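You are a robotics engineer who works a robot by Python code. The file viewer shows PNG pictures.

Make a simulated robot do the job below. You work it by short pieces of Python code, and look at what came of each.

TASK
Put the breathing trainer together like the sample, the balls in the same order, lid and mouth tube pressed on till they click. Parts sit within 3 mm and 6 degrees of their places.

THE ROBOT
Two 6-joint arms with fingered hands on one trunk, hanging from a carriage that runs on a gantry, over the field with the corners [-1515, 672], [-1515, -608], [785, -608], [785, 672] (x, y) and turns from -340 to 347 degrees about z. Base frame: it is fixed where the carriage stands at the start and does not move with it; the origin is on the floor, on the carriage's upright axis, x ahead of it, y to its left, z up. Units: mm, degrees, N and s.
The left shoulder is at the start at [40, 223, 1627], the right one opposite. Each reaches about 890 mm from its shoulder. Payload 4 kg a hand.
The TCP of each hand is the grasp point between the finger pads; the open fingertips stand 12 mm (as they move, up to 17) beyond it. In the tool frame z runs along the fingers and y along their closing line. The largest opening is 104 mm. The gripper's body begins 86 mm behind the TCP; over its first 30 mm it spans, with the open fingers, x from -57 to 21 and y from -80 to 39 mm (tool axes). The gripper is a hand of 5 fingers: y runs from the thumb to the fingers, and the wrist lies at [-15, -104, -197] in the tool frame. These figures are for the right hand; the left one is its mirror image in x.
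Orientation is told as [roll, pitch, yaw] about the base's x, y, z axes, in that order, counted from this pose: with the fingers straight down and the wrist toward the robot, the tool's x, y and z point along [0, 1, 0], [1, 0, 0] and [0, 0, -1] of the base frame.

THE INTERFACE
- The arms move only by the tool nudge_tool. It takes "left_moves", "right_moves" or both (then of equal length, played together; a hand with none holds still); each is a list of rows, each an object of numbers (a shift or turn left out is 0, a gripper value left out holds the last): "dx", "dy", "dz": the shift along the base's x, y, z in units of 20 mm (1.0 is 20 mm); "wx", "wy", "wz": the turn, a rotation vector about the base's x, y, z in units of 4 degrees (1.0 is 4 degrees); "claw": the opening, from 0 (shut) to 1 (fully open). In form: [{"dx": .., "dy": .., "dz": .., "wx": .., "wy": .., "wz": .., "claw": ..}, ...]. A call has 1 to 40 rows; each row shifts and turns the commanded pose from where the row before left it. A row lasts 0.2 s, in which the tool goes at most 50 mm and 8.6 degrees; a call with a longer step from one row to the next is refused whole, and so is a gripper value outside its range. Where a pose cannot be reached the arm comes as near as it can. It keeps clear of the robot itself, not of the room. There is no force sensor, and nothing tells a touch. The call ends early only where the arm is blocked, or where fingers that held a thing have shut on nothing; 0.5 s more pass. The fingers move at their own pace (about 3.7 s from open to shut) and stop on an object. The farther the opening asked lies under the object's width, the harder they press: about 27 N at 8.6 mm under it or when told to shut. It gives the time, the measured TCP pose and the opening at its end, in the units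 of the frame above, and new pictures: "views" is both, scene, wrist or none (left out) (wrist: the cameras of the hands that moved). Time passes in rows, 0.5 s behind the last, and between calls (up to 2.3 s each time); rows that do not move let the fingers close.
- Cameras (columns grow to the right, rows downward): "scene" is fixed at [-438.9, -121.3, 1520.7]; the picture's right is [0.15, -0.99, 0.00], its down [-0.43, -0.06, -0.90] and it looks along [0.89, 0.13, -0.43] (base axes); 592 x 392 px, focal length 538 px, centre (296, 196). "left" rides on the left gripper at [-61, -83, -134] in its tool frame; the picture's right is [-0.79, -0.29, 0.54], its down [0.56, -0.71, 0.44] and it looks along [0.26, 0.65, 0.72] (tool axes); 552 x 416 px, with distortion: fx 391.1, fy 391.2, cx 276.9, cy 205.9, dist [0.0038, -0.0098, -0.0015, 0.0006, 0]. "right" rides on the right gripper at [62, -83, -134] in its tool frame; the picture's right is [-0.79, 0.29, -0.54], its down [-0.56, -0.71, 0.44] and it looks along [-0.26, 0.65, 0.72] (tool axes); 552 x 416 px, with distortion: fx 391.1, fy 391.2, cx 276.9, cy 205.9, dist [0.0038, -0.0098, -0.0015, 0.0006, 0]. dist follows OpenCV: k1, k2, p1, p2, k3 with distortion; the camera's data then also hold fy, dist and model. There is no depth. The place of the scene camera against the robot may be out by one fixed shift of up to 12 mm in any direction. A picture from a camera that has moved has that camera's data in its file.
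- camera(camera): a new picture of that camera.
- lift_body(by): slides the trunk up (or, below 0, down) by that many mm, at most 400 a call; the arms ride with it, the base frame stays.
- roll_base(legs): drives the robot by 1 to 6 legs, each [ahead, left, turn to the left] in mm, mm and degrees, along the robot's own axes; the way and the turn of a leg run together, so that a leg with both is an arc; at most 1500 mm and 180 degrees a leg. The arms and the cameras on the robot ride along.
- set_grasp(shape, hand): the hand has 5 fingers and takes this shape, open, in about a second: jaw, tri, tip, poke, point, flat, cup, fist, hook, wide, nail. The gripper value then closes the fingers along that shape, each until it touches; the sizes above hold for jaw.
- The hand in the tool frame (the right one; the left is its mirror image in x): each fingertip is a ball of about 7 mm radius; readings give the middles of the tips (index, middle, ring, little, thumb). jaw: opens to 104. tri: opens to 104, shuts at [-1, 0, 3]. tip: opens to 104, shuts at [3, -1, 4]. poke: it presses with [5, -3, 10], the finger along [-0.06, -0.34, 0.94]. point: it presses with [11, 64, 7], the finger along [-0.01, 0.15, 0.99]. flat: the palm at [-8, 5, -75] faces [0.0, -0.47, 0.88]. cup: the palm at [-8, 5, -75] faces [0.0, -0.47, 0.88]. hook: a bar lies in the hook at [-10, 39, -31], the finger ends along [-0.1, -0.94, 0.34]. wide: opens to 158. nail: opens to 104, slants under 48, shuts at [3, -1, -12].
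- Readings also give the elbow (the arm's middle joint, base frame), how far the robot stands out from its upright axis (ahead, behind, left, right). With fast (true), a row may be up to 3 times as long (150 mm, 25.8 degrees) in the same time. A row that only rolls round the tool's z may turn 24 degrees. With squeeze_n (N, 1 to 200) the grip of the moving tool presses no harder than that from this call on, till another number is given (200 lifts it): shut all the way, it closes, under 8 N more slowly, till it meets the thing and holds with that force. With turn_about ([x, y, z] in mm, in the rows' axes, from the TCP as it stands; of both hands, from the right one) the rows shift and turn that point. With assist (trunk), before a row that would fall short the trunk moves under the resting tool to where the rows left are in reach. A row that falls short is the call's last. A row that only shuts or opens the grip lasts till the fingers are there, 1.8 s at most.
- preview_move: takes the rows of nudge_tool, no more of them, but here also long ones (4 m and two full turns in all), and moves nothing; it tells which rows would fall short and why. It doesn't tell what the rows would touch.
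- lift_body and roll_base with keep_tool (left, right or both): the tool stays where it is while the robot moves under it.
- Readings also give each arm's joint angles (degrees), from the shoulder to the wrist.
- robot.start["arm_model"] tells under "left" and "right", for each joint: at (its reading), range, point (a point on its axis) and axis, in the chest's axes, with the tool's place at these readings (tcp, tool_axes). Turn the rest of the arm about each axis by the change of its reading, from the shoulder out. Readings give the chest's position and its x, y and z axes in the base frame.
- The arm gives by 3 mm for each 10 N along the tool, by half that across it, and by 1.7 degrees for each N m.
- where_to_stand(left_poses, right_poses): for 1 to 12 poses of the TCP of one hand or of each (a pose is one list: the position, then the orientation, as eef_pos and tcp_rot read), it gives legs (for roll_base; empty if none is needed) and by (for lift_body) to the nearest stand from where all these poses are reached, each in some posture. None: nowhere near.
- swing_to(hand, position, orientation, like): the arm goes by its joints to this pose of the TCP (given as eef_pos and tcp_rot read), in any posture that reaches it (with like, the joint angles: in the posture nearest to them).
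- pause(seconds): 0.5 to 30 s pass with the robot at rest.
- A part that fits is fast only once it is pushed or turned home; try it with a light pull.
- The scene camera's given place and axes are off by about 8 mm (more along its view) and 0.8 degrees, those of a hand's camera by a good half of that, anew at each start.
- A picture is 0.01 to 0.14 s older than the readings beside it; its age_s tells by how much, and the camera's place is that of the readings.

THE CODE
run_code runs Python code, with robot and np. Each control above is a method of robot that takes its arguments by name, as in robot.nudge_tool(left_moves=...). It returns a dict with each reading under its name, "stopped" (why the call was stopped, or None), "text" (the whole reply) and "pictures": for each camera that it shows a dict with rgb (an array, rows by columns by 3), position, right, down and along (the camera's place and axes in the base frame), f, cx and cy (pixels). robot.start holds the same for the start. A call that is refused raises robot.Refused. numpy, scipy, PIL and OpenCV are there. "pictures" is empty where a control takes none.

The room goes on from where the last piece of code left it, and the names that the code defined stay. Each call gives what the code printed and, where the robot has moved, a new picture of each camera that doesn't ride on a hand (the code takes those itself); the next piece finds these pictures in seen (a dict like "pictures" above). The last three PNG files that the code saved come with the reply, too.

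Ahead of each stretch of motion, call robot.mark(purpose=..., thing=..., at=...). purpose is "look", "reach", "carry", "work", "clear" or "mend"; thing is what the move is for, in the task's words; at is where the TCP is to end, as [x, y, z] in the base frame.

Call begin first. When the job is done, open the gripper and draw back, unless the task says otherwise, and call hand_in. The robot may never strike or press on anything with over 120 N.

Request:
begin()

```text
The code runs in /workdir/runs/start0.
time: 0.0
left_eef_pos: [542.4, 306.5, 1101.2]
left_tcp_rot: [0.0, -0.1, 0.2]
left_width: 103.4
left_shape: jaw
left_fingertips: [[-10.8, 58.2, 3.0], [10.4, 59.1, 3.9], [31.1, 59.4, 0.2], [55.2, 55.4, -18.3], [0.1, -58.4, 2.1]]
left_joint angles: [9.8, 5.2, 0.0, 86.7, 5.3, -59.5, -0.3]
left_elbow: [127.0, 251.5, 1291.7]
right_eef_pos: [613.9, -106.7, 980.0]
right_tcp_rot: [-0.1, 0.0, 0.0]
right_width: 103.5
right_shape: jaw
right_fingertips: [[10.9, 57.5, 3.9], [-9.8, 59.0, 4.1], [-31.3, 59.1, -0.5], [-55.9, 55.0, -17.9], [0.1, -58.8, 2.3]]
right_joint angles: [46.8, -3.7, 0.0, 2.3, 162.9, 12.6, -162.7]
right_elbow: [310.2, -201.2, 1414.7]
trunk travel left (down, up): [-800.0, 0.0]
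robot x, y, heading: [2.9, -4.1, -0.0]
stands out: [690.0, 94.0, 368.0, 282.0]
chest position: [0.1, -0.0, 1626.1]
chest axes: [[1.0, 0.0, 0.0], [0.0, 1.0, 0.0], [0.0, 0.0, 1.0]]
at 0 s; pictures: scene
```

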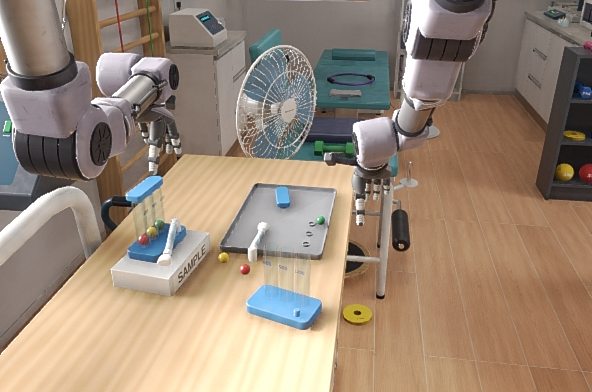

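```python
from PIL import Image
import cv2, json
print(robot.start.keys())
print(robot.start['arm_model'])
print([m for m in dir(robot) if not m.startswith('_')])
def save(p,name,scale=2,box=None):
    a=p['rgb'] if isinstance(p,dict) else p
    im=Image.fromarray(np.asarray(a).astype(np.uint8))
    if box: im=im.crop(box)
    im=im.resize((int(im.width*scale),int(im.height*scale)),Image.BICUBIC)
    im.save(name)
S=robot.camera(camera='scene')['pictures']['scene']
L=robot.camera(camera='left')['pictures']['left']
R=robot.camera(camera='right')['pictures']['right']
for p in (S,L,R): print({k:v for k,v in p.items() if k!='rgb'})
save(S,'s.png',5,(90,150,370,350)); save(L,'l.png'); save(R,'r.png')
```

```text
dict_keys(['stopped', 'text', 'time', 'left_eef_pos', 'left_tcp_rot', 'left_width', 'left_shape', 'left_fingertips', 'left_joint angles', 'left_elbow', 'right_eef_pos', 'right_tcp_rot', 'right_width', 'right_shape', 'right_fingertips', 'right_joint angles', 'right_elbow', 'trunk travel left (down, up)', 'robot x, y, heading', 'stands out', 'chest position', 'chest axes', 'pictures', 'arm_model'])
{'left': {'at': [9.76, 5.15, 0.0, 86.71, 5.27, -59.49, -0.26], 'range': [[-66.0, 170.0], [-23.0, 147.0], [0.0, 0.0], [2.0, 144.0], [-164.0, 164.0], [-115.0, 115.0], [-172.0, 172.0]], 'point': [[40.0, 152.4, 0.0], [40.0, 223.0, 0.0], [57.4, 232.3, -101.3], [127.9, 253.9, -332.6], [229.5, 257.1, -351.4], [437.9, 320.8, -327.8], [471.0, 320.8, -371.8]], 'axis': [[0.0, -1.0, 0.0], [0.9855, 0.0, 0.1696], [0.0, 0.0, 0.0], [0.0152, -0.996, -0.0885], [-0.9936, -0.0051, -0.113], [0.0049, -1.0, 0.0027], [-0.6019, -0.0008, 0.7986]], 'slides': [False, False, False, False, False, False, False], 'tcp': [542.4, 305.9, -525.1], 'tool_axes': [[-0.0013, 1.0, 0.0], [1.0, 0.0013, 0.0001], [0.0001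, 0.0, -1.0]]}, 'right': {'at': [46.8, -3.74, 0.0, 2.29, 162.9, 12.65, -162.66], 'range': [[-66.0, 170.0], [-23.0, 147.0], [0.0, 0.0], [2.0, 144.0], [-164.0, 164.0], [-115.0, 115.0], [-172.0, 172.0]], 'point': [[40.0, -152.3, 0.0], [40.0, -223.0, 0.0], [115.1, -216.3, -70.5], [311.1, -200.6, -213.0], [365.8, -194.1, -300.4], [509.3, -120.7, -448.9], [542.4, -120.7, -492.8]], 'axis': [[0.0, -1.0, 0.0], [-0.6845, 0.0, -0.729], [0.0, 0.0, 0.0], [0.0475, -0.9979, -0.0446], [0.7542, 0.0651, -0.6534], [-0.238, 0.9545, -0.1796], [0.6019, -0.0002, -0.7986]], 'slides': [False, False, False, False, False, False, False], 'tcp': [613.8, -105.7, -646.1], 'tool_axes': [[0.0001, 1.0, -0.0001], [1.0, -0.0001, 0.0001], [0.0001, -0.0001, -1.0]]}}
['Refused', 'start']
{'position': array([-438.9, -121.3, 1520.7]), 'right': array([ 0.1472, -0.9891,  0.    ]), 'down': array([-0.428 , -0.0637, -0.9015]), 'along': array([ 0.8917,  0.1327, -0.4328]), 'f': 538.5, 'cx': 296.0, 'cy': 196.0, 'age_s': 0.063}
{'position': array([ 459. ,  243. , 1235.5]), 'right': array([-0.2886, -0.7881, -0.5436]), 'down': array([-0.7058,  0.5587, -0.4354]), 'along': array([ 0.6469,  0.2581, -0.7176]), 'f': 391.1, 'cx': 276.9, 'cy': 205.9, 'fy': 391.2, 'dist': array([ 0.0038, -0.0098, -0.0015,  0.0006,  0.    ]), 'model': 'radial', 'age_s': 0.062}
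{'position': array([ 530.3,  -43.6, 1114.1]), 'right': array([ 0.2861, -0.7891,  0.5435]), 'down': array([-0.7059, -0.5572, -0.4373]), 'along': array([ 0.648 , -0.2585, -0.7165]), 'f': 391.1, 'cx': 276.9, 'cy': 205.9, 'fy': 391.2, 'dist': array([ 0.0038, -0.0098, -0.0015,  0.0006,  0.    ]), 'model': 'radial', 'age_s': 0.096}
at 0 s; pictures: s.png, l.png, r.png
```

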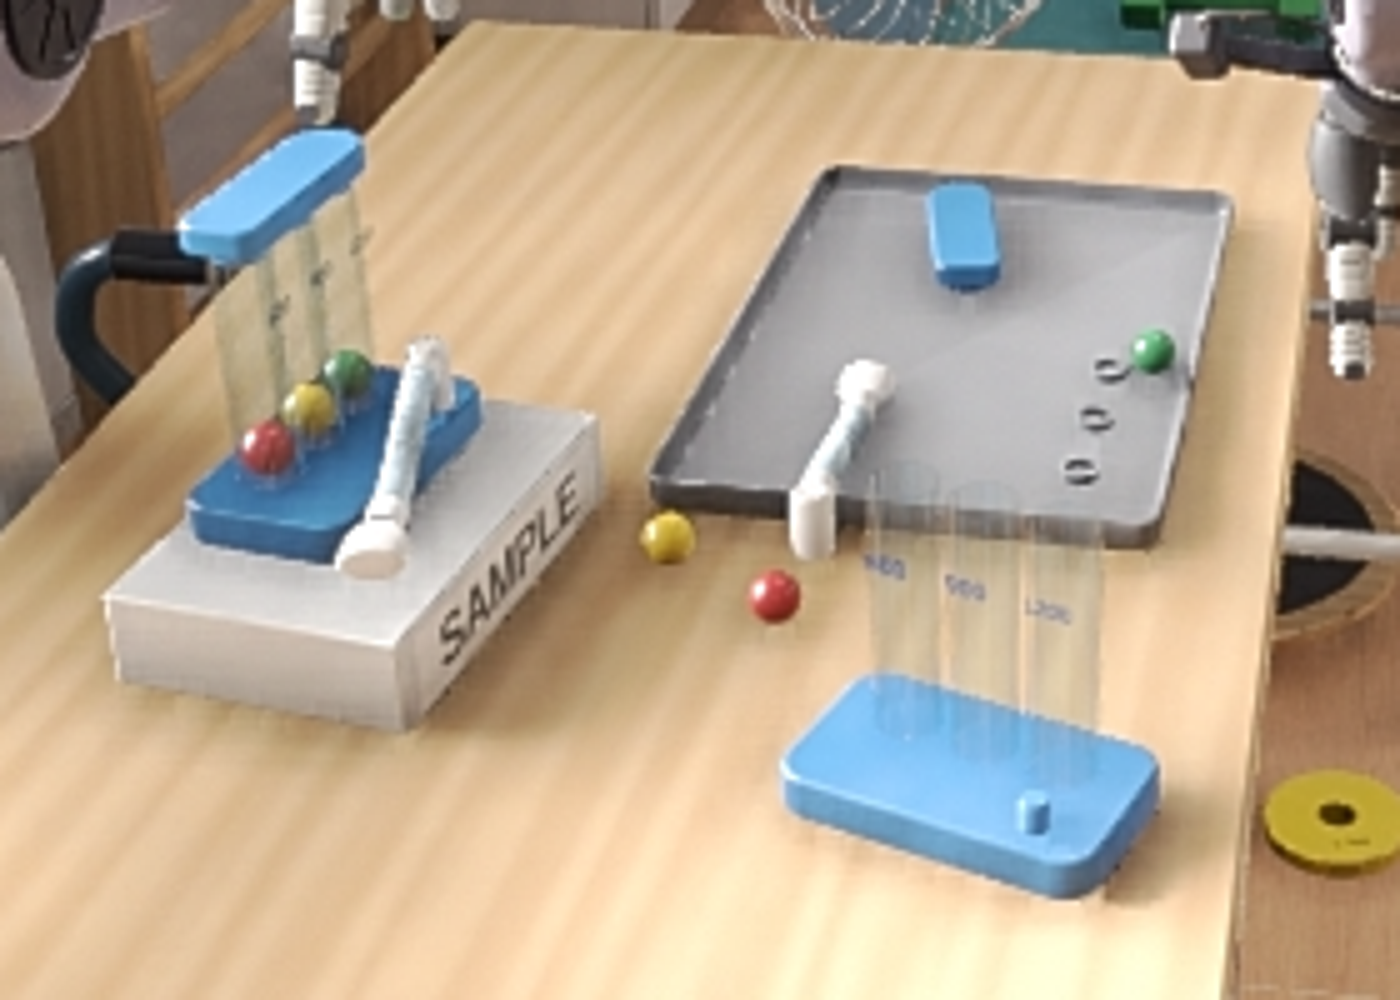

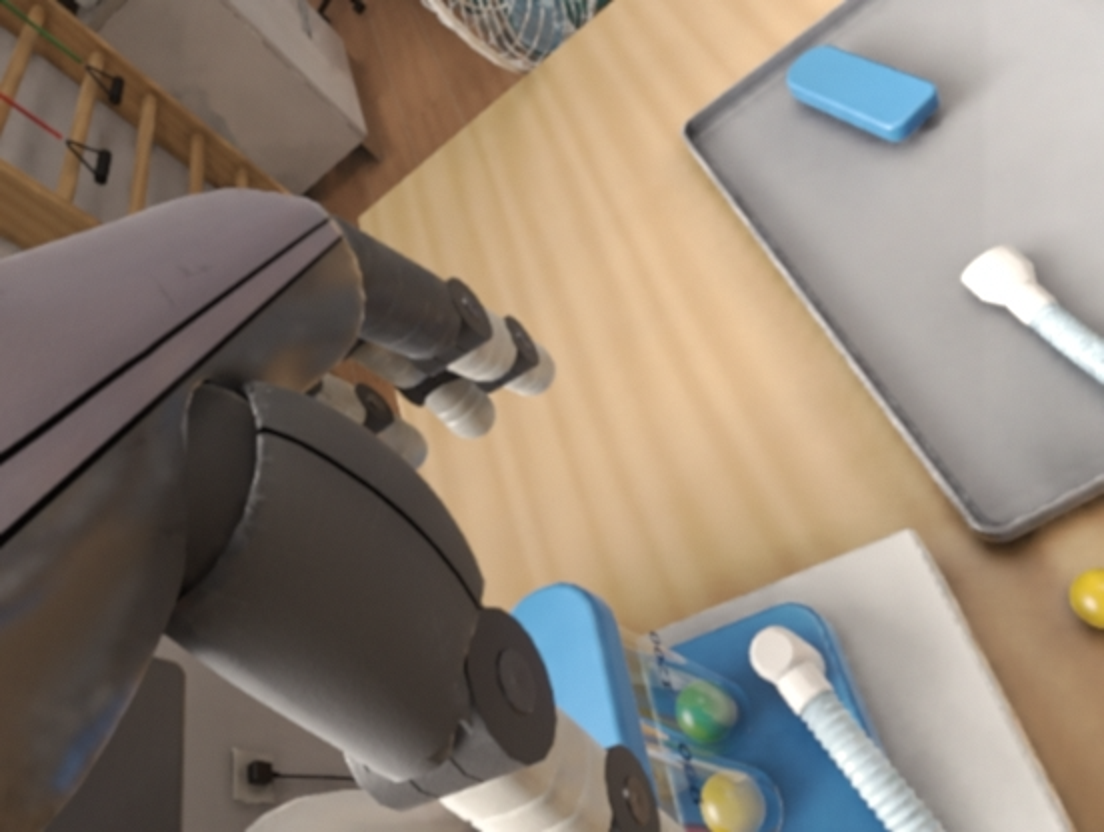

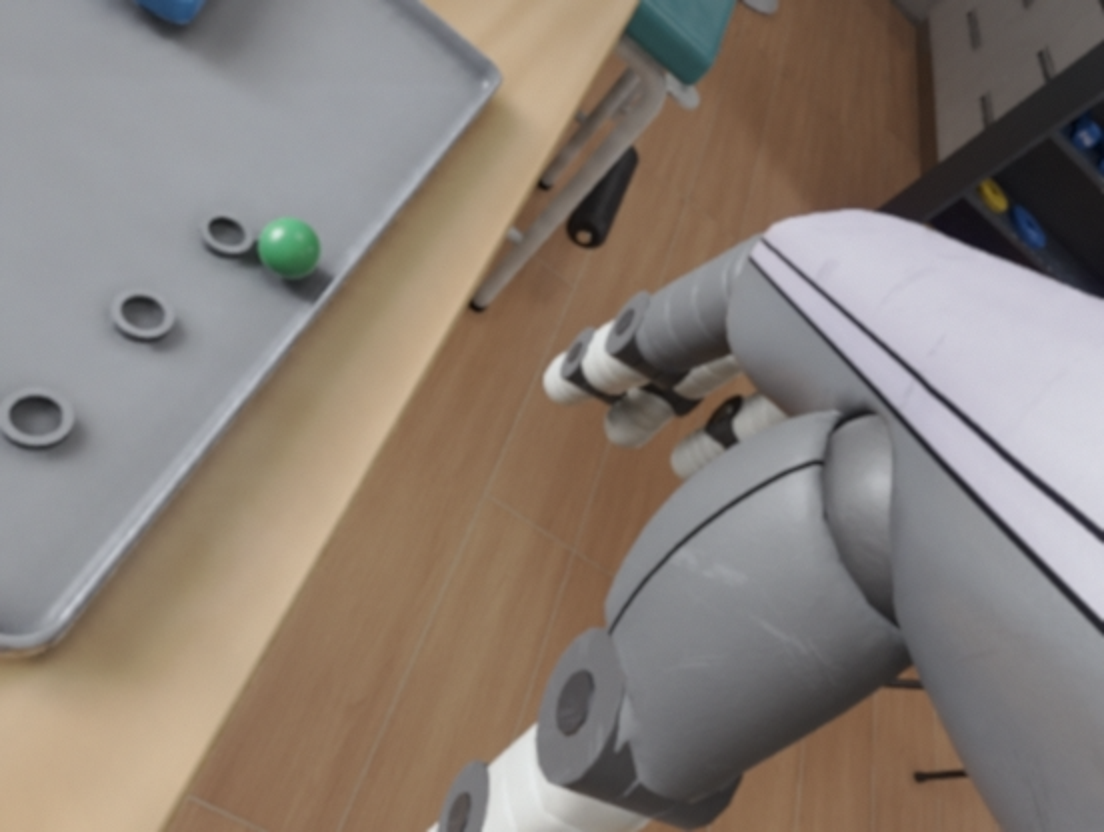

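```python
def ray(p,u,v):
    f=p['f']; fy=p.get('fy',f)
    if 'dist' in p:
        K=np.array([[f,0,p['cx']],[0,fy,p['cy']],[0,0,1.]])
        x,y=cv2.undistortPoints(np.array([[[u,v]]],float),K,np.array(p['dist'],float))[0,0]
    else: x,y=(u-p['cx'])/f,(v-p['cy'])/fy
    d=np.array(p['along'])+x*np.array(p['right'])+y*np.array(p['down'])
    return np.array(p['position'],float),d/np.linalg.norm(d)
def proj(p,X):
    X=np.atleast_2d(np.array(X,float))-np.array(p['position'])
    c=np.stack([X@np.array(p['right']),X@np.array(p['down']),X@np.array(p['along'])],1)
    f=p['f']; fy=p.get('fy',f)
    K=np.array([[f,0,p['cx']],[0,fy,p['cy']],[0,0,1.]])
    return cv2.projectPoints(c,np.zeros(3),np.zeros(3),K,np.array(p.get('dist',np.zeros(5)),float))[0][:,0]
def onz(p,u,v,z):
    o,d=ray(p,u,v); return o+d*(z-o[2])/d[2]
def tri(obs):
    A=np.zeros((3,3));b=np.zeros(3);rs=[ray(*o) for o in obs]
    for o,d in rs:
        M=np.eye(3)-np.outer(d,d);A+=M;b+=M@o
    X=np.linalg.solve(A,b)
    return X.round(1),[round(float(np.linalg.norm(np.cross(X-o,d))),1) for o,d in rs]
def avgpic(cam,n=8):
    ps=[robot.camera(camera=cam)['pictures'][cam] for i in range(n)]
    p=dict(ps[-1]); p['rgb']=np.mean([q['rgb'].astype(float) for q in ps],0); return p
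from PIL import ImageDraw
def zoom(p,name,box,scale=8,grid=10,pts=None,gain=None):
    a=np.asarray(p['rgb']).astype(float)
    x0,y0,x1,y1=box
    c=a[y0:y1,x0:x1]
    if gain: c=(c-c.mean((0,1)))*gain+128
    im=Image.fromarray(np.clip(c,0,255).astype(np.uint8)).resize((c.shape[1]*scale,c.shape[0]*scale),Image.BICUBIC)
    d=ImageDraw.Draw(im)
    if grid:
        for x in range((x0//grid+1)*grid,x1,grid):
            X=(x-x0+.5)*scale; d.line([X,0,X,8],fill=(255,0,0)); d.text((X+2,8),str(x),fill=(255,0,0))
            for y in range((y0//grid+1)*grid,y1,grid):
                Y=(y-y0+.5)*scale; d.point([(X,Y),(X+1,Y),(X,Y+1),(X-1,Y),(X,Y-1)],fill=(255,0,0))
        for y in range((y0//grid+1)*grid,y1,grid):
            Y=(y-y0+.5)*scale; d.line([0,Y,8,Y],fill=(255,0,0)); d.text((10,Y-5),str(y),fill=(255,0,0))
    if pts is not None:
        for u,v in pts:
            X=(u-x0+.5)*scale;Y=(v-y0+.5)*scale; d.ellipse([X-1,Y-1,X+1,Y+1],fill=(255,0,255))
    im.save(name)
S0=avgpic('scene',12);L0=avgpic('left');R0=avgpic('right')
print(np.abs(S0['rgb']-S['rgb']).mean())
zoom(S0,'a.png',(235,235,335,335),12)
zoom(S0,'b.png',(105,168,215,298),10)
zoom(S0,'c.png',(210,175,345,280),10)
```

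```text
0.6650565983713306
at 0 s; pictures: a.png, b.png, c.png
```

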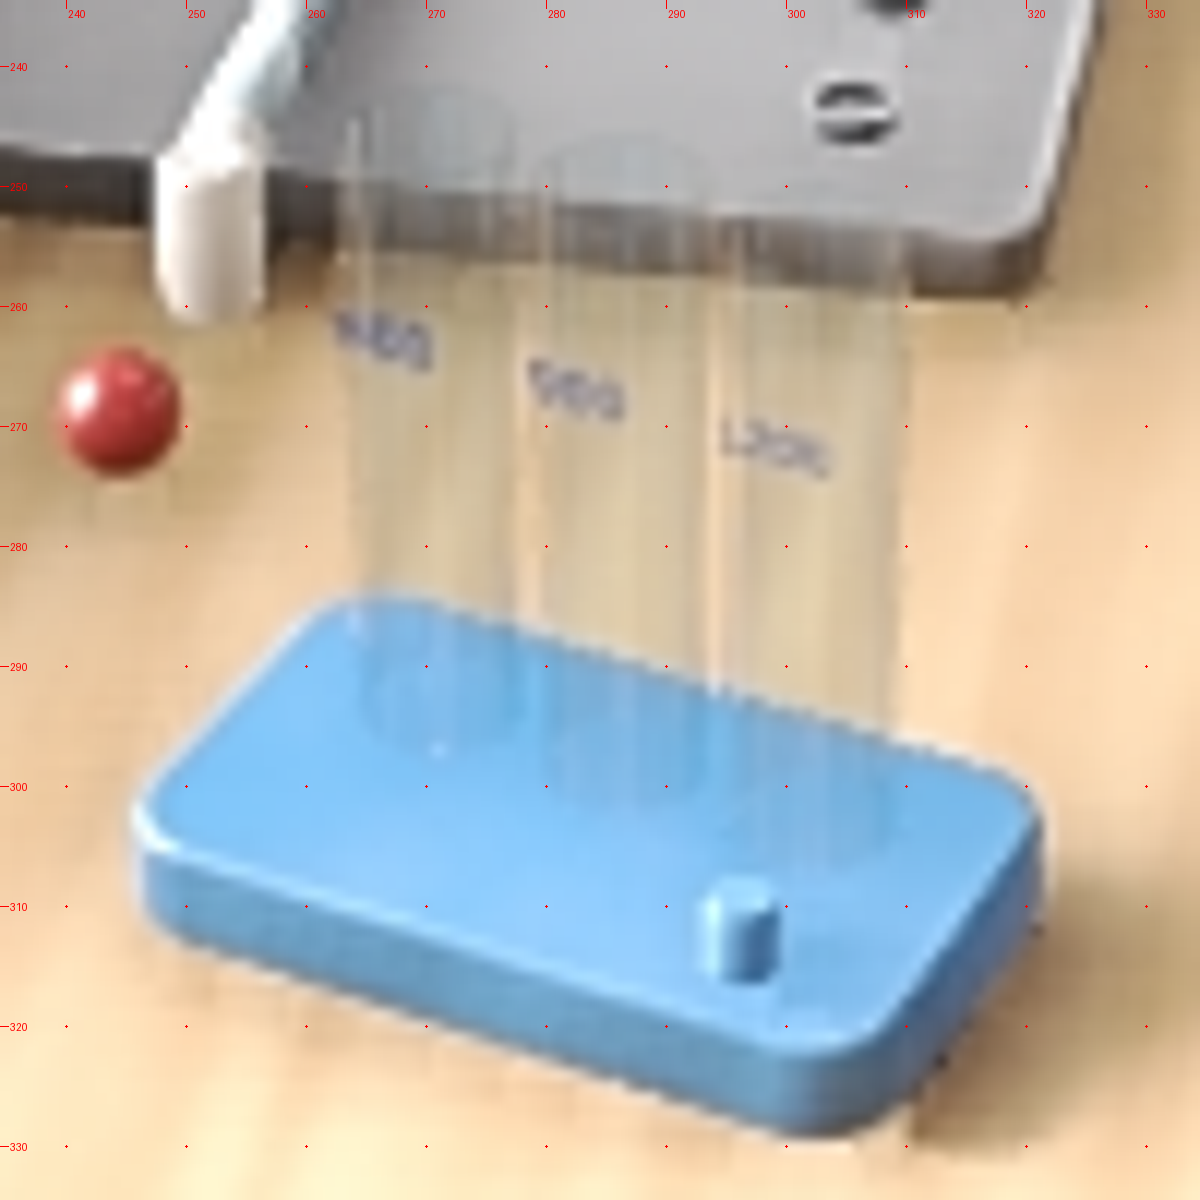

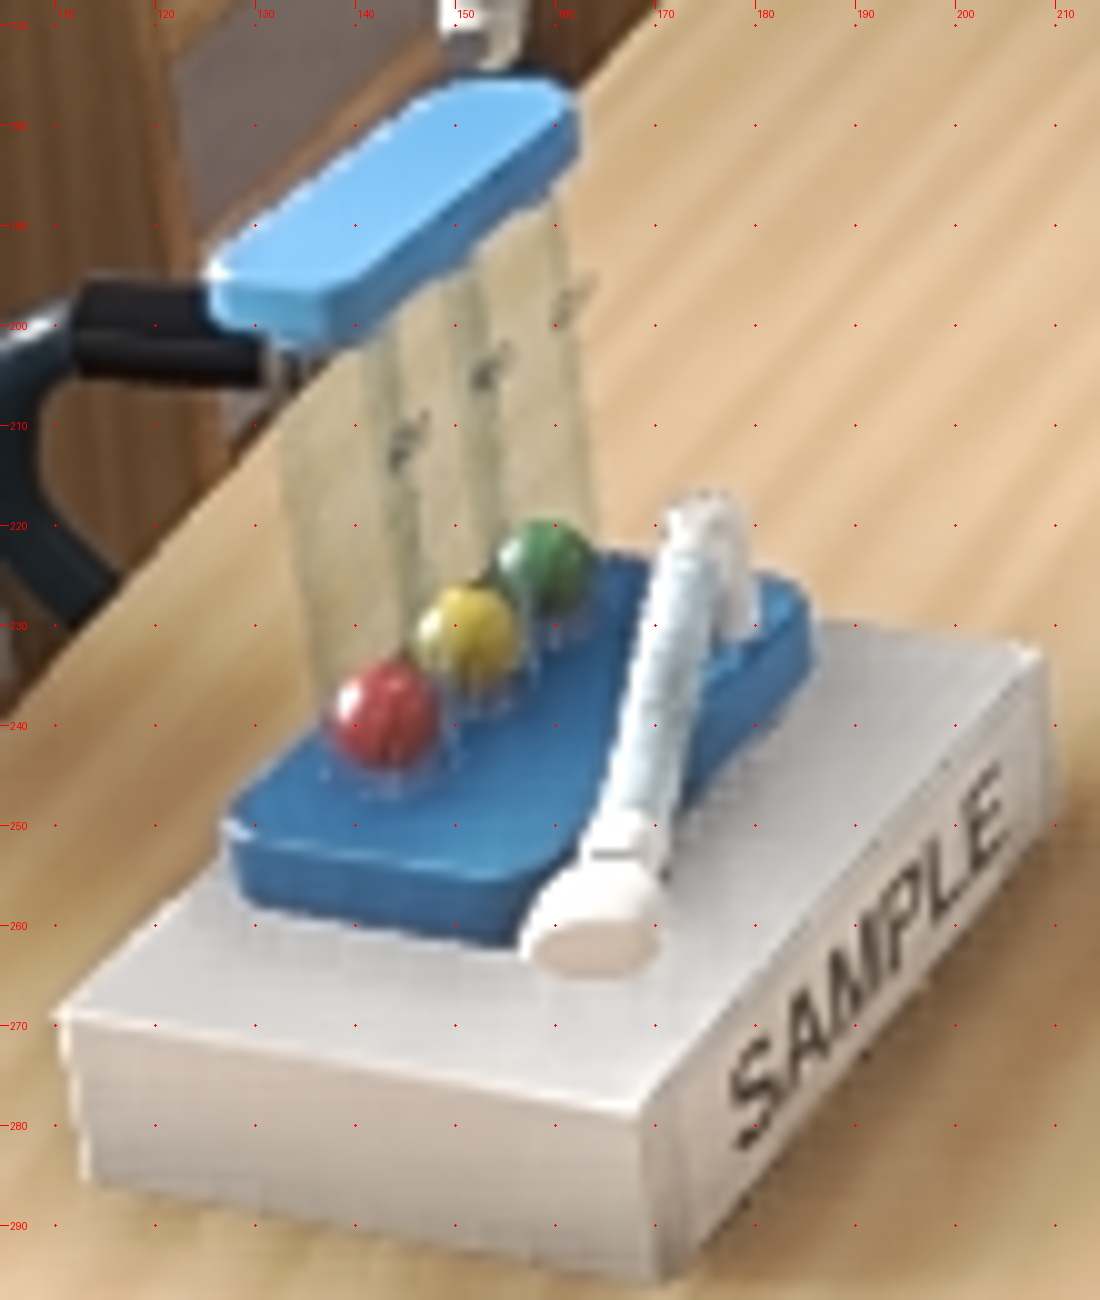

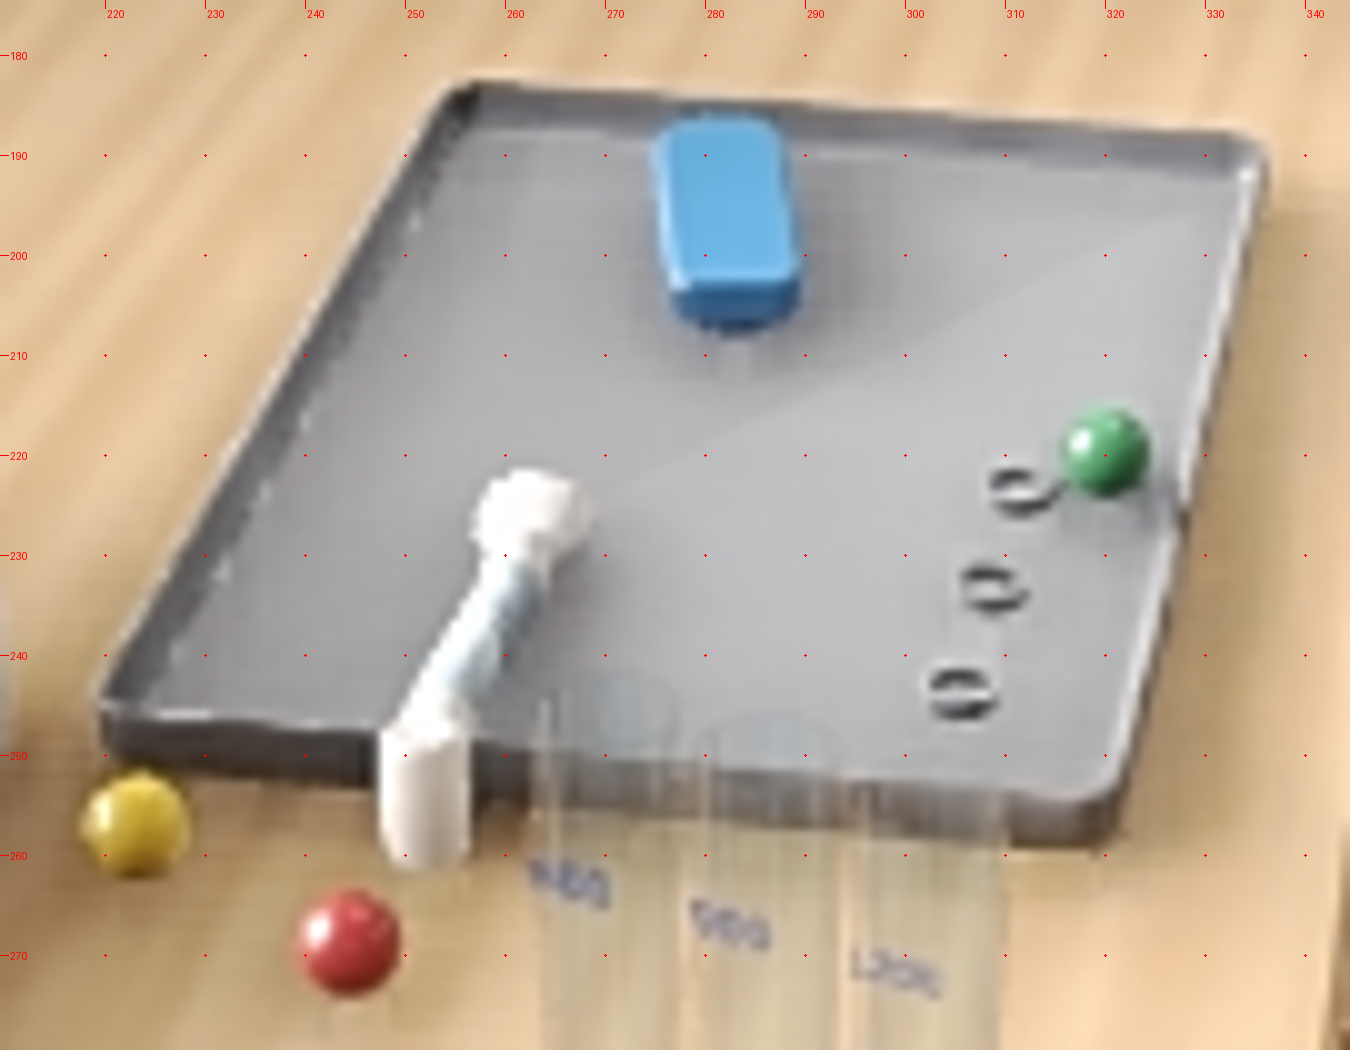

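```python
zoom(L0,'a.png',(330,0,552,210),6)
zoom(L0,'b.png',(245,230,552,416),5)
zoom(R0,'c.png',(0,0,270,340),4,20)
```

```text
at 0 s; pictures: a.png, b.png, c.png
```

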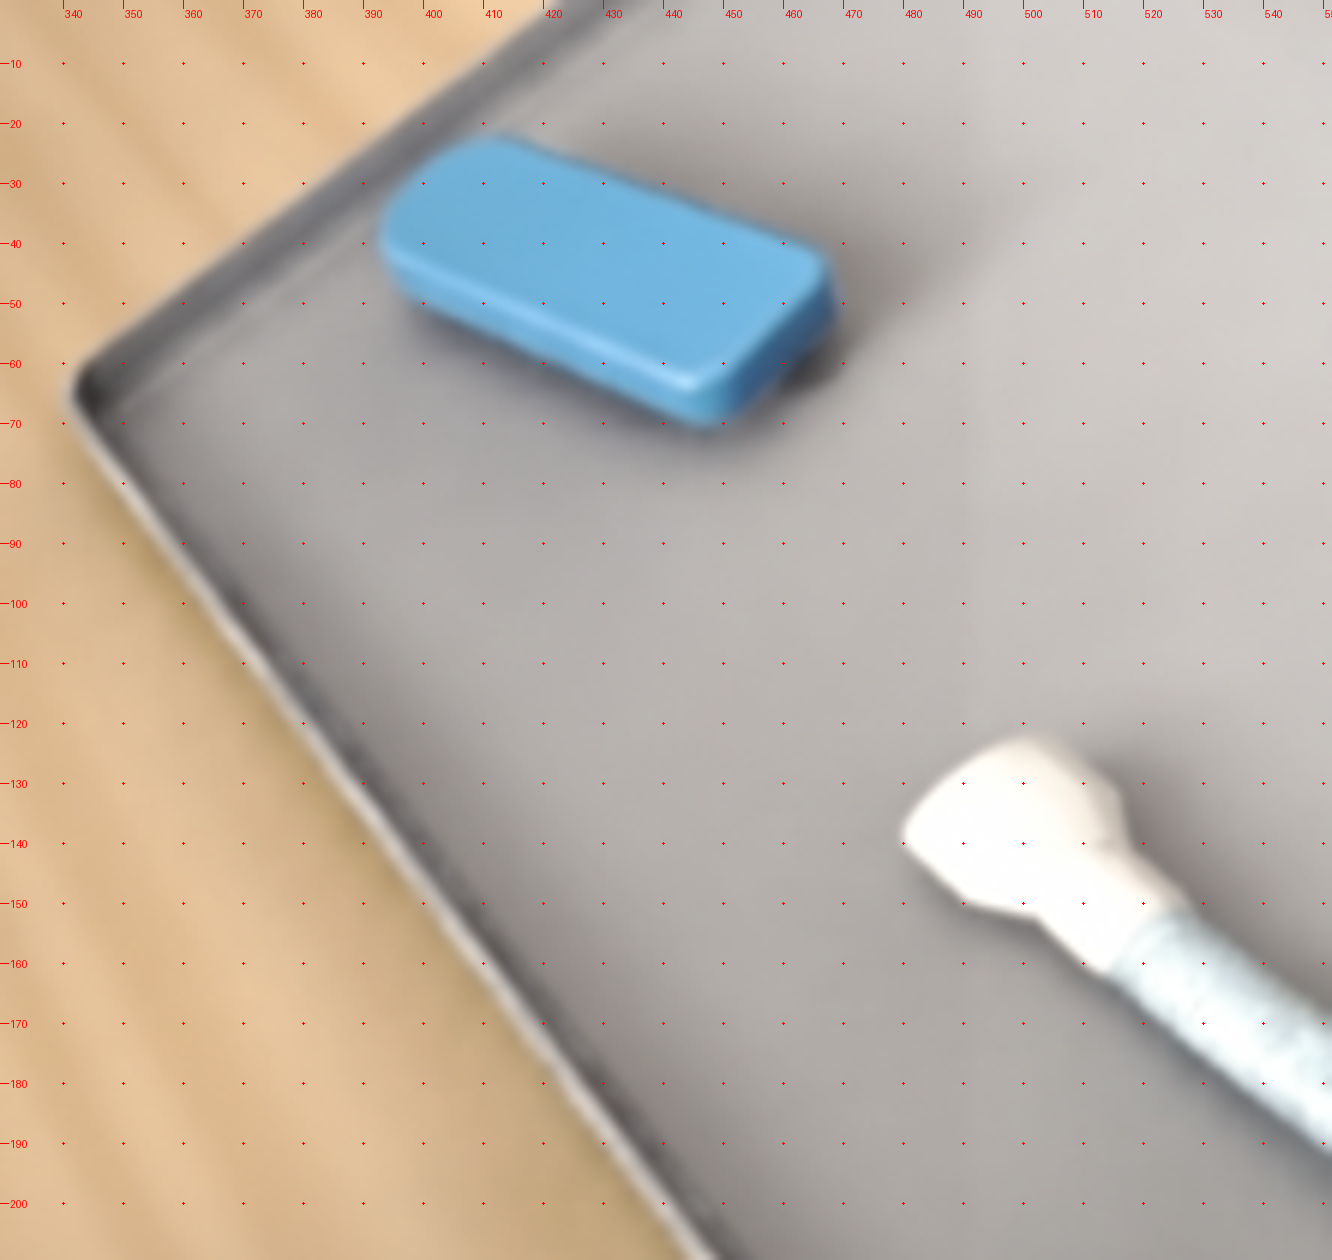

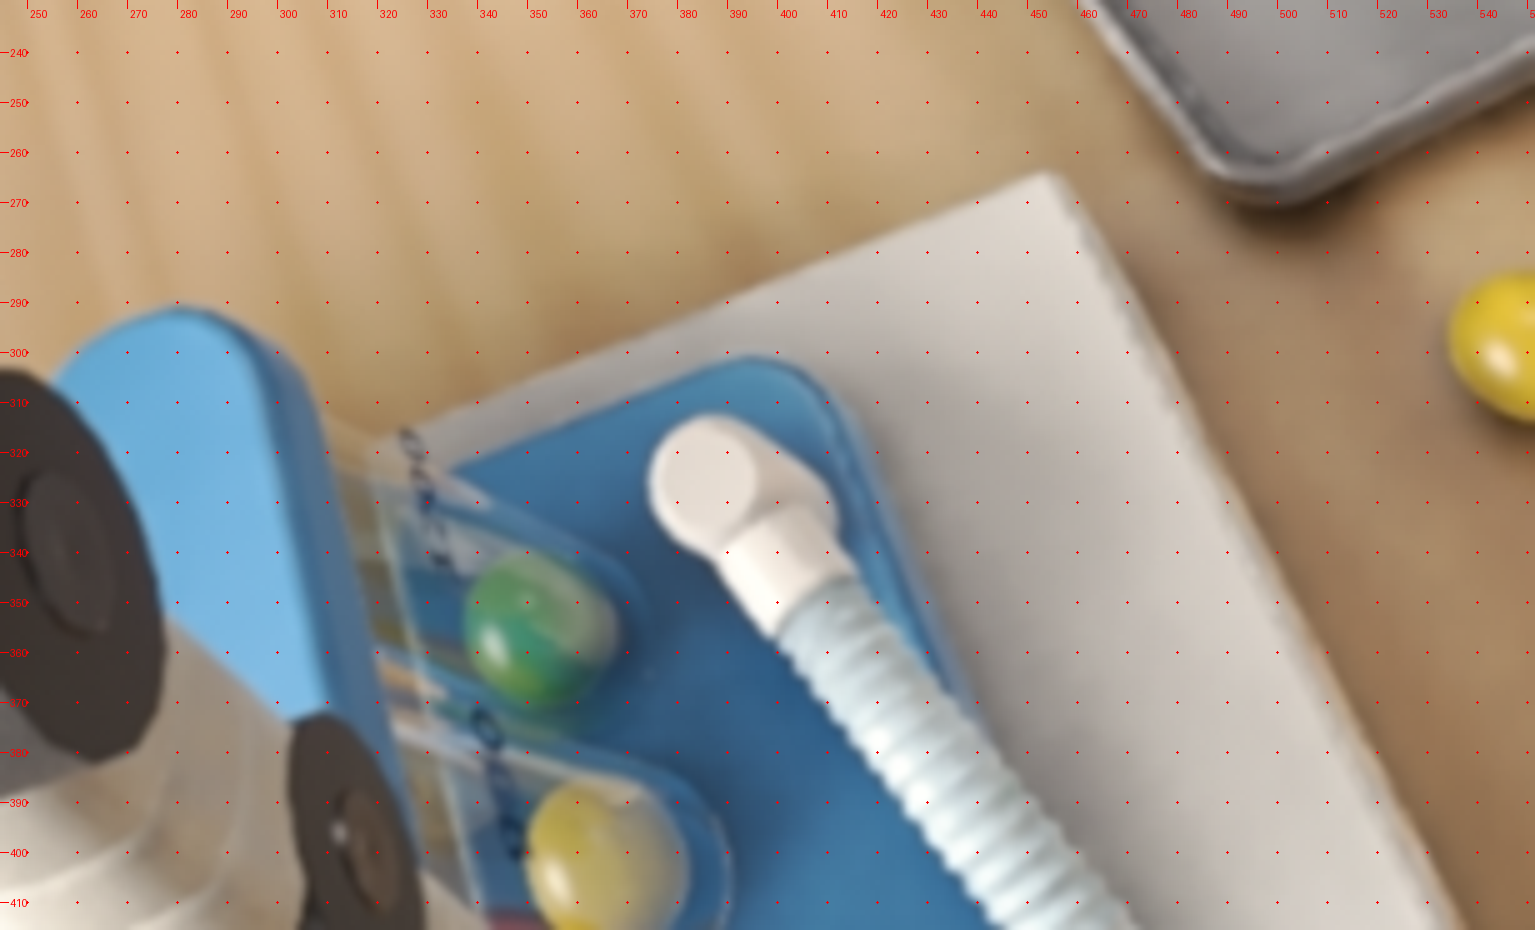

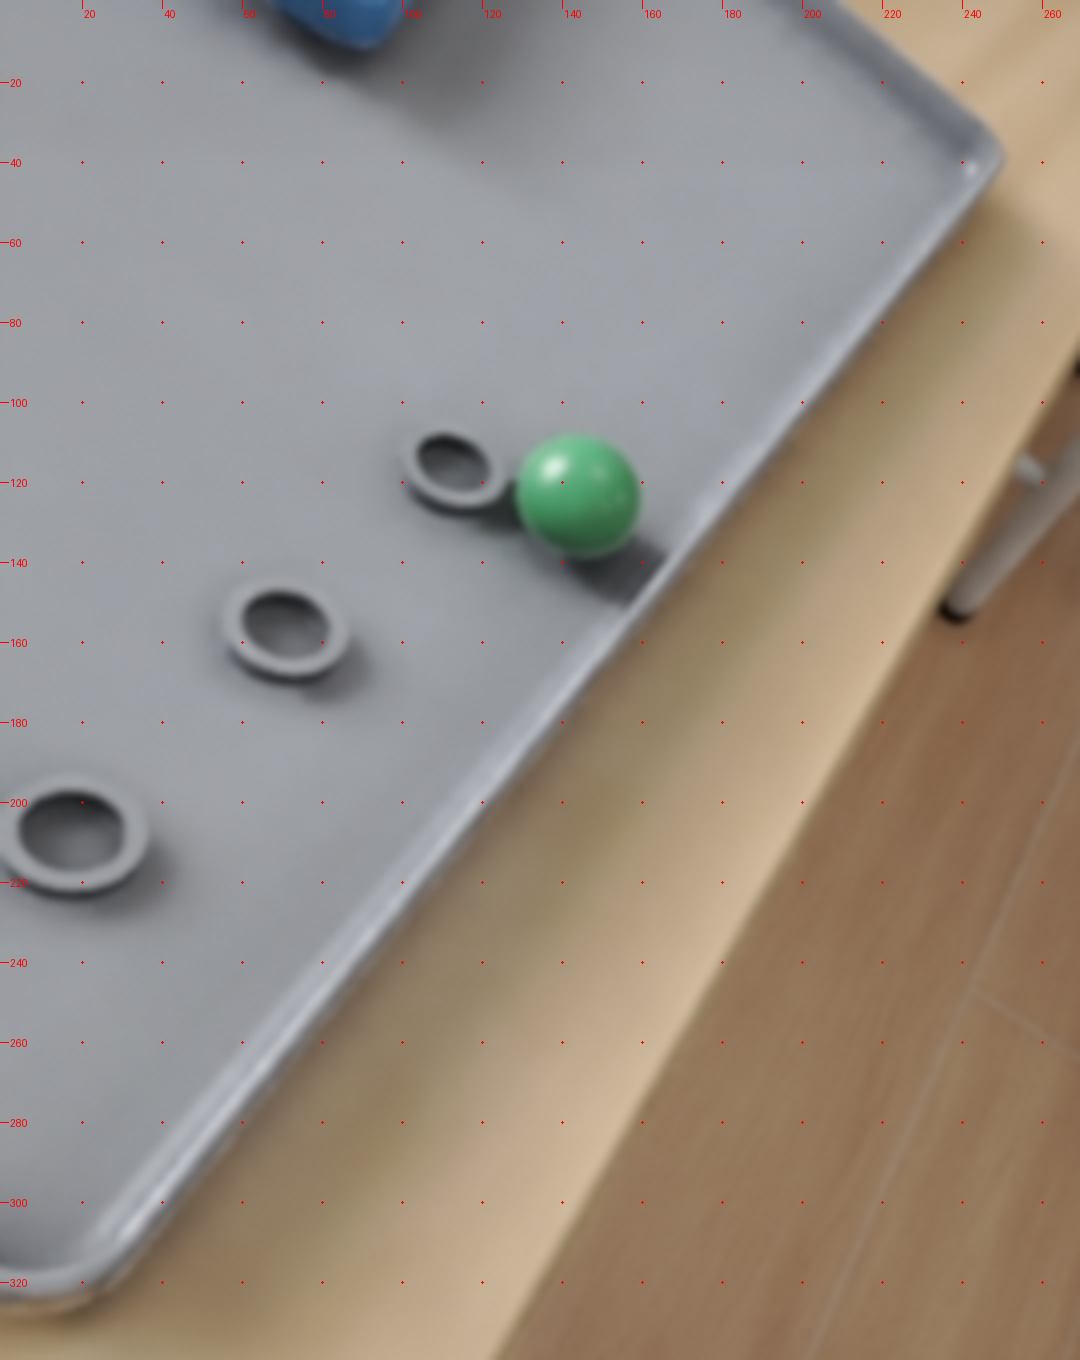

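```python
obs={'green':[(S0,320.1,219.7),(R0,144,123)],
'ring1':[(S0,311.4,223.5),(R0,113,116)],
'ring2':[(S0,308.6,233.2),(R0,71,156.3)],
'ring3':[(S0,305.6,243.6),(R0,17.3,207.3)],
'yellow':[(S0,223.2,257),(L0,550,299)],
'sgreen':[(S0,159.2,224),(L0,352.7,355.5)],
'syellow':[(S0,151.4,231),(L0,366,403)],
'selbow':[(S0,175,218.8),(L0,385,325.5)],
'boxc':[(S0,208.5,232.5),(L0,454.5,264)],
'trayNL':[(S0,220,245.3),(L0,496,265.5)],
'trayFL':[(S0,255.5,182.6),(L0,341,64)],
'trayFR':[(S0,335.5,188.6),(R0,249.5,37)],
'trayNR':[(S0,320,253.5),(R0,13,321)],
'lidNL':[(S0,277.5,202.5),(L0,444,63.5)],
'lidNR':[(S0,288.5,201.5),(L0,466.5,43.5)],
}
for k,o in obs.items(): print(k,*tri(o))
g=tri(obs['green'])[0]
print(31/391*np.dot(g-R0['position'],R0['along']), 9/538.5*np.dot(g-S0['position'],S0['along']))
```

```text
green [715.2  -9.4 900.6] [0.5, 0.5]
ring1 [715.4  11.2 888. ] [1.2, 1.2]
ring2 [672.5  12.6 884.7] [1.1, 1.1]
ring3 [628.2  14.1 881.9] [1.0, 1.0]
yellow [542.7 192.1 880.8] [4.3, 4.3]
sgreen [552.1 333.7 949.4] [1.6, 1.6]
syellow [520.  338.8 949.2] [1.5, 1.5]
selbow [555.3 298.1 963.3] [2.5, 2.5]
boxc [588.4 235.5 914.7] [2.6, 2.6]
trayNL [581.5 208.8 886.9] [3.2, 3.2]
trayFL [920.5 200.7 890.4] [5.1, 5.1]
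trayFR [828.5 -34.  933.5] [2.2, 2.2]
trayNR [575.4 -23.6 891.3] [0.3, 0.3]
lidNL [804.8 116.3 890.2] [5.1, 5.1]
lidNR [805.9  87.2 894.3] [5.4, 5.4]
20.926764066496165 21.9332486908078
at 0 s; pictures: none, as the robot has not moved
```

```python
from scipy.spatial.transform import Rotation as Rot
R0m=np.array([[0,1,0],[1,0,0],[0,0,-1.]]).T
def rmat(rpy): return Rot.from_euler('xyz',rpy,degrees=True).as_matrix()@R0m
def rpy(M): return Rot.from_matrix(M@R0m.T).as_euler('xyz',degrees=True)
st=robot.start
def tips(st,h): return np.array(st[h+'_eef_pos'])+np.array(st[h+'_fingertips'])@rmat(st[h+'_tcp_rot']).T
zoom(S0,'a.png',(320,135,410,235),12,pts=proj(S0,tips(st,'right')))
zoom(S0,'b.png',(125,95,205,185),12,pts=proj(S0,tips(st,'left')))
zoom(R0,'c.png',(250,130,400,260),8,pts=proj(R0,tips(st,'right')))
for n,u,v,z in [('port',296.3,314.5,890),('t1',271,293,890),('t2',286.5,298,890),('t3',302,303,890),('red',244.3,268.8,883),('yel',223.2,257,883),('elb',252,259,872),('mouth',262.5,224,885),('lid',282,194,895)]:
    print(n,onz(S0,u,v,z).round(1))
```

```text
port [358.1  -3.3 890. ]
t1 [417.1  55.8 890. ]
t2 [405.5  23.  890. ]
t3 [394.2  -8.9 890. ]
red [503.5 130.5 883. ]
yel [542.6 187.7 883. ]
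elb [560.9 127.  872. ]
mouth [701.2 131.7 885. ]
lid [857.  109.9 895. ]
at 0 s; pictures: a.png, b.png, c.png
```

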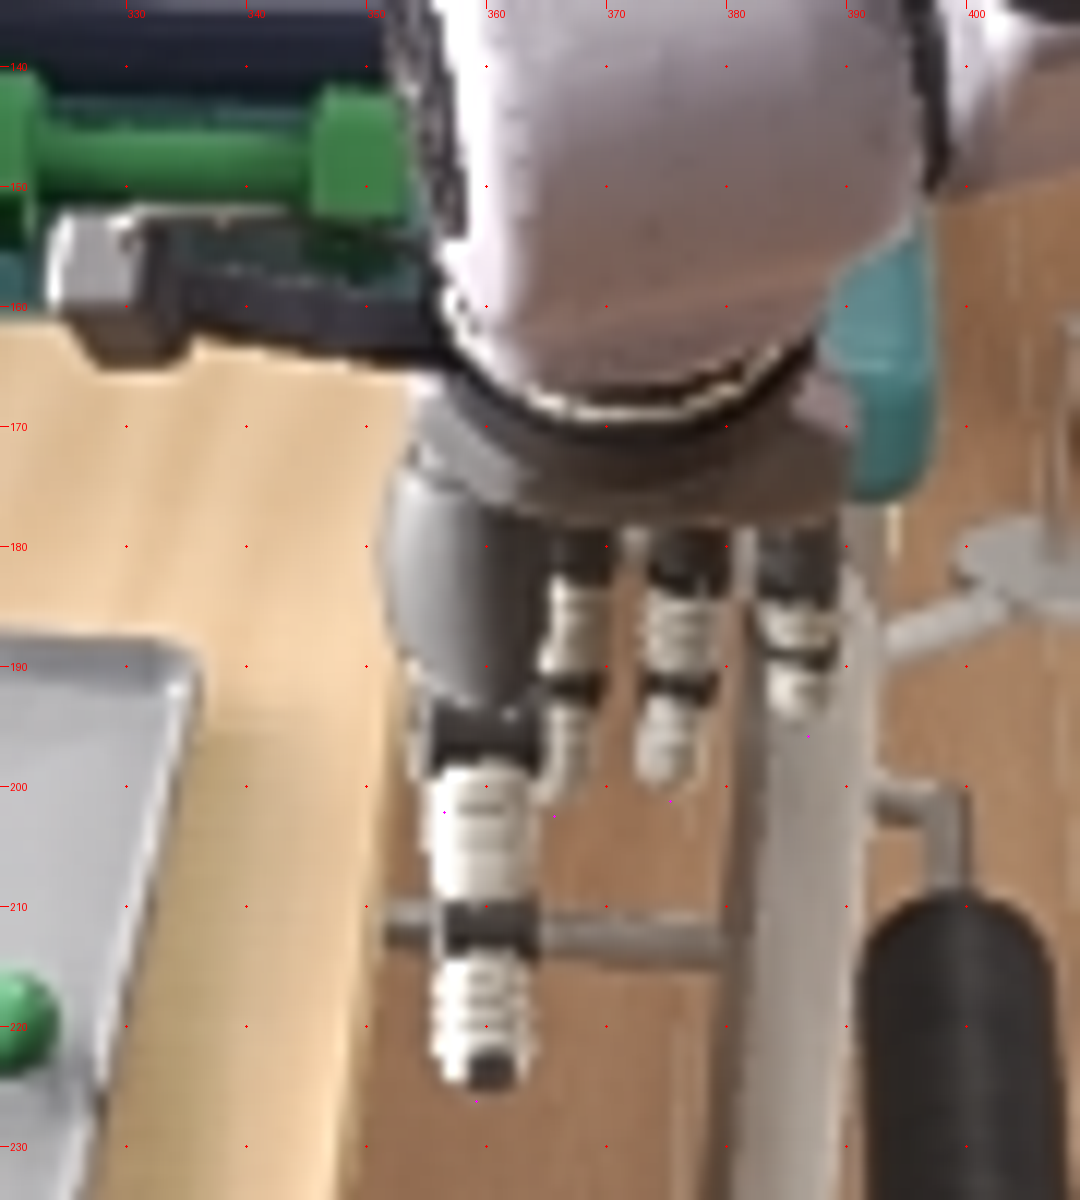

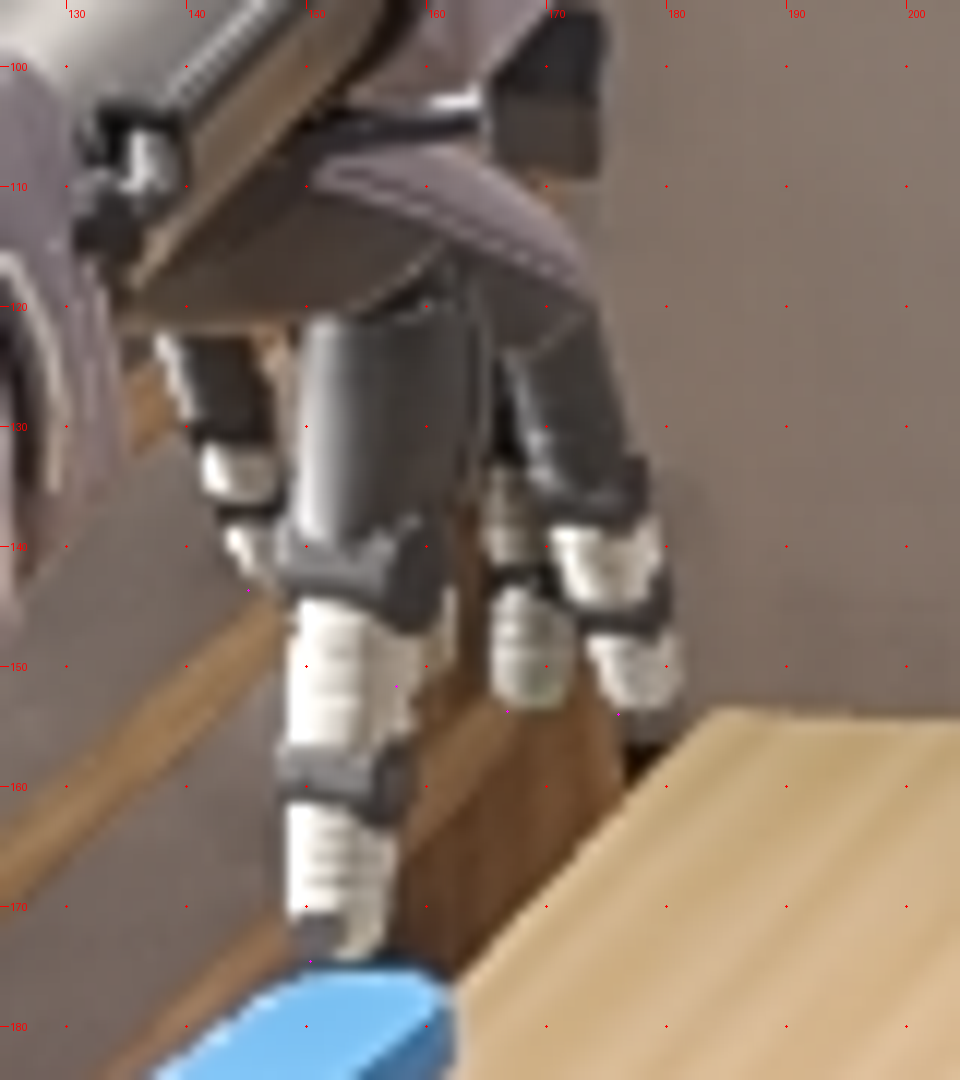

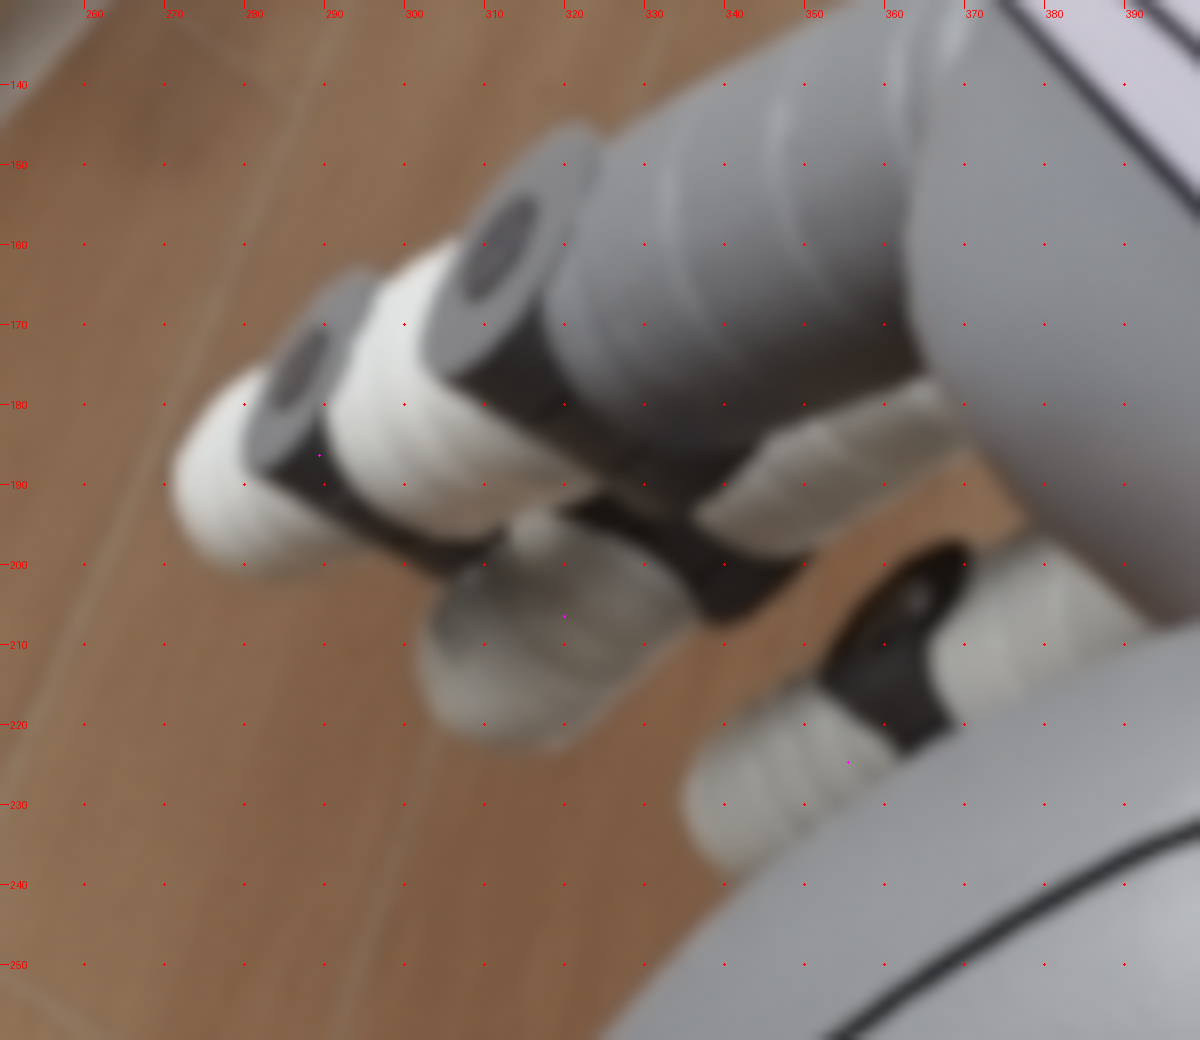

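```python
zoom(L0,'a.png',(160,125,300,255),8,pts=proj(L0,tips(st,'left')))
print(proj(L0,tips(st,'left')),proj(R0,tips(st,'right')))
r=robot.camera(camera='left'); print(r.keys()); print(r['text'])
```

```text
[[261.5611565  185.39169548]
 [231.45583819 207.70511458]
 [198.34912756 225.63613282]
 [141.13104671 242.49548314]
 [327.93013836 436.77941891]] [[289.47530359 186.39891092]
 [320.11350082 206.6183878 ]
 [355.56015547 224.77465236]
 [412.18059472 242.74948372]
 [225.00801614 437.54477196]]
dict_keys(['stopped', 'text', 'taken', 'pictures'])
taken
at 0 s; pictures: a.png
```

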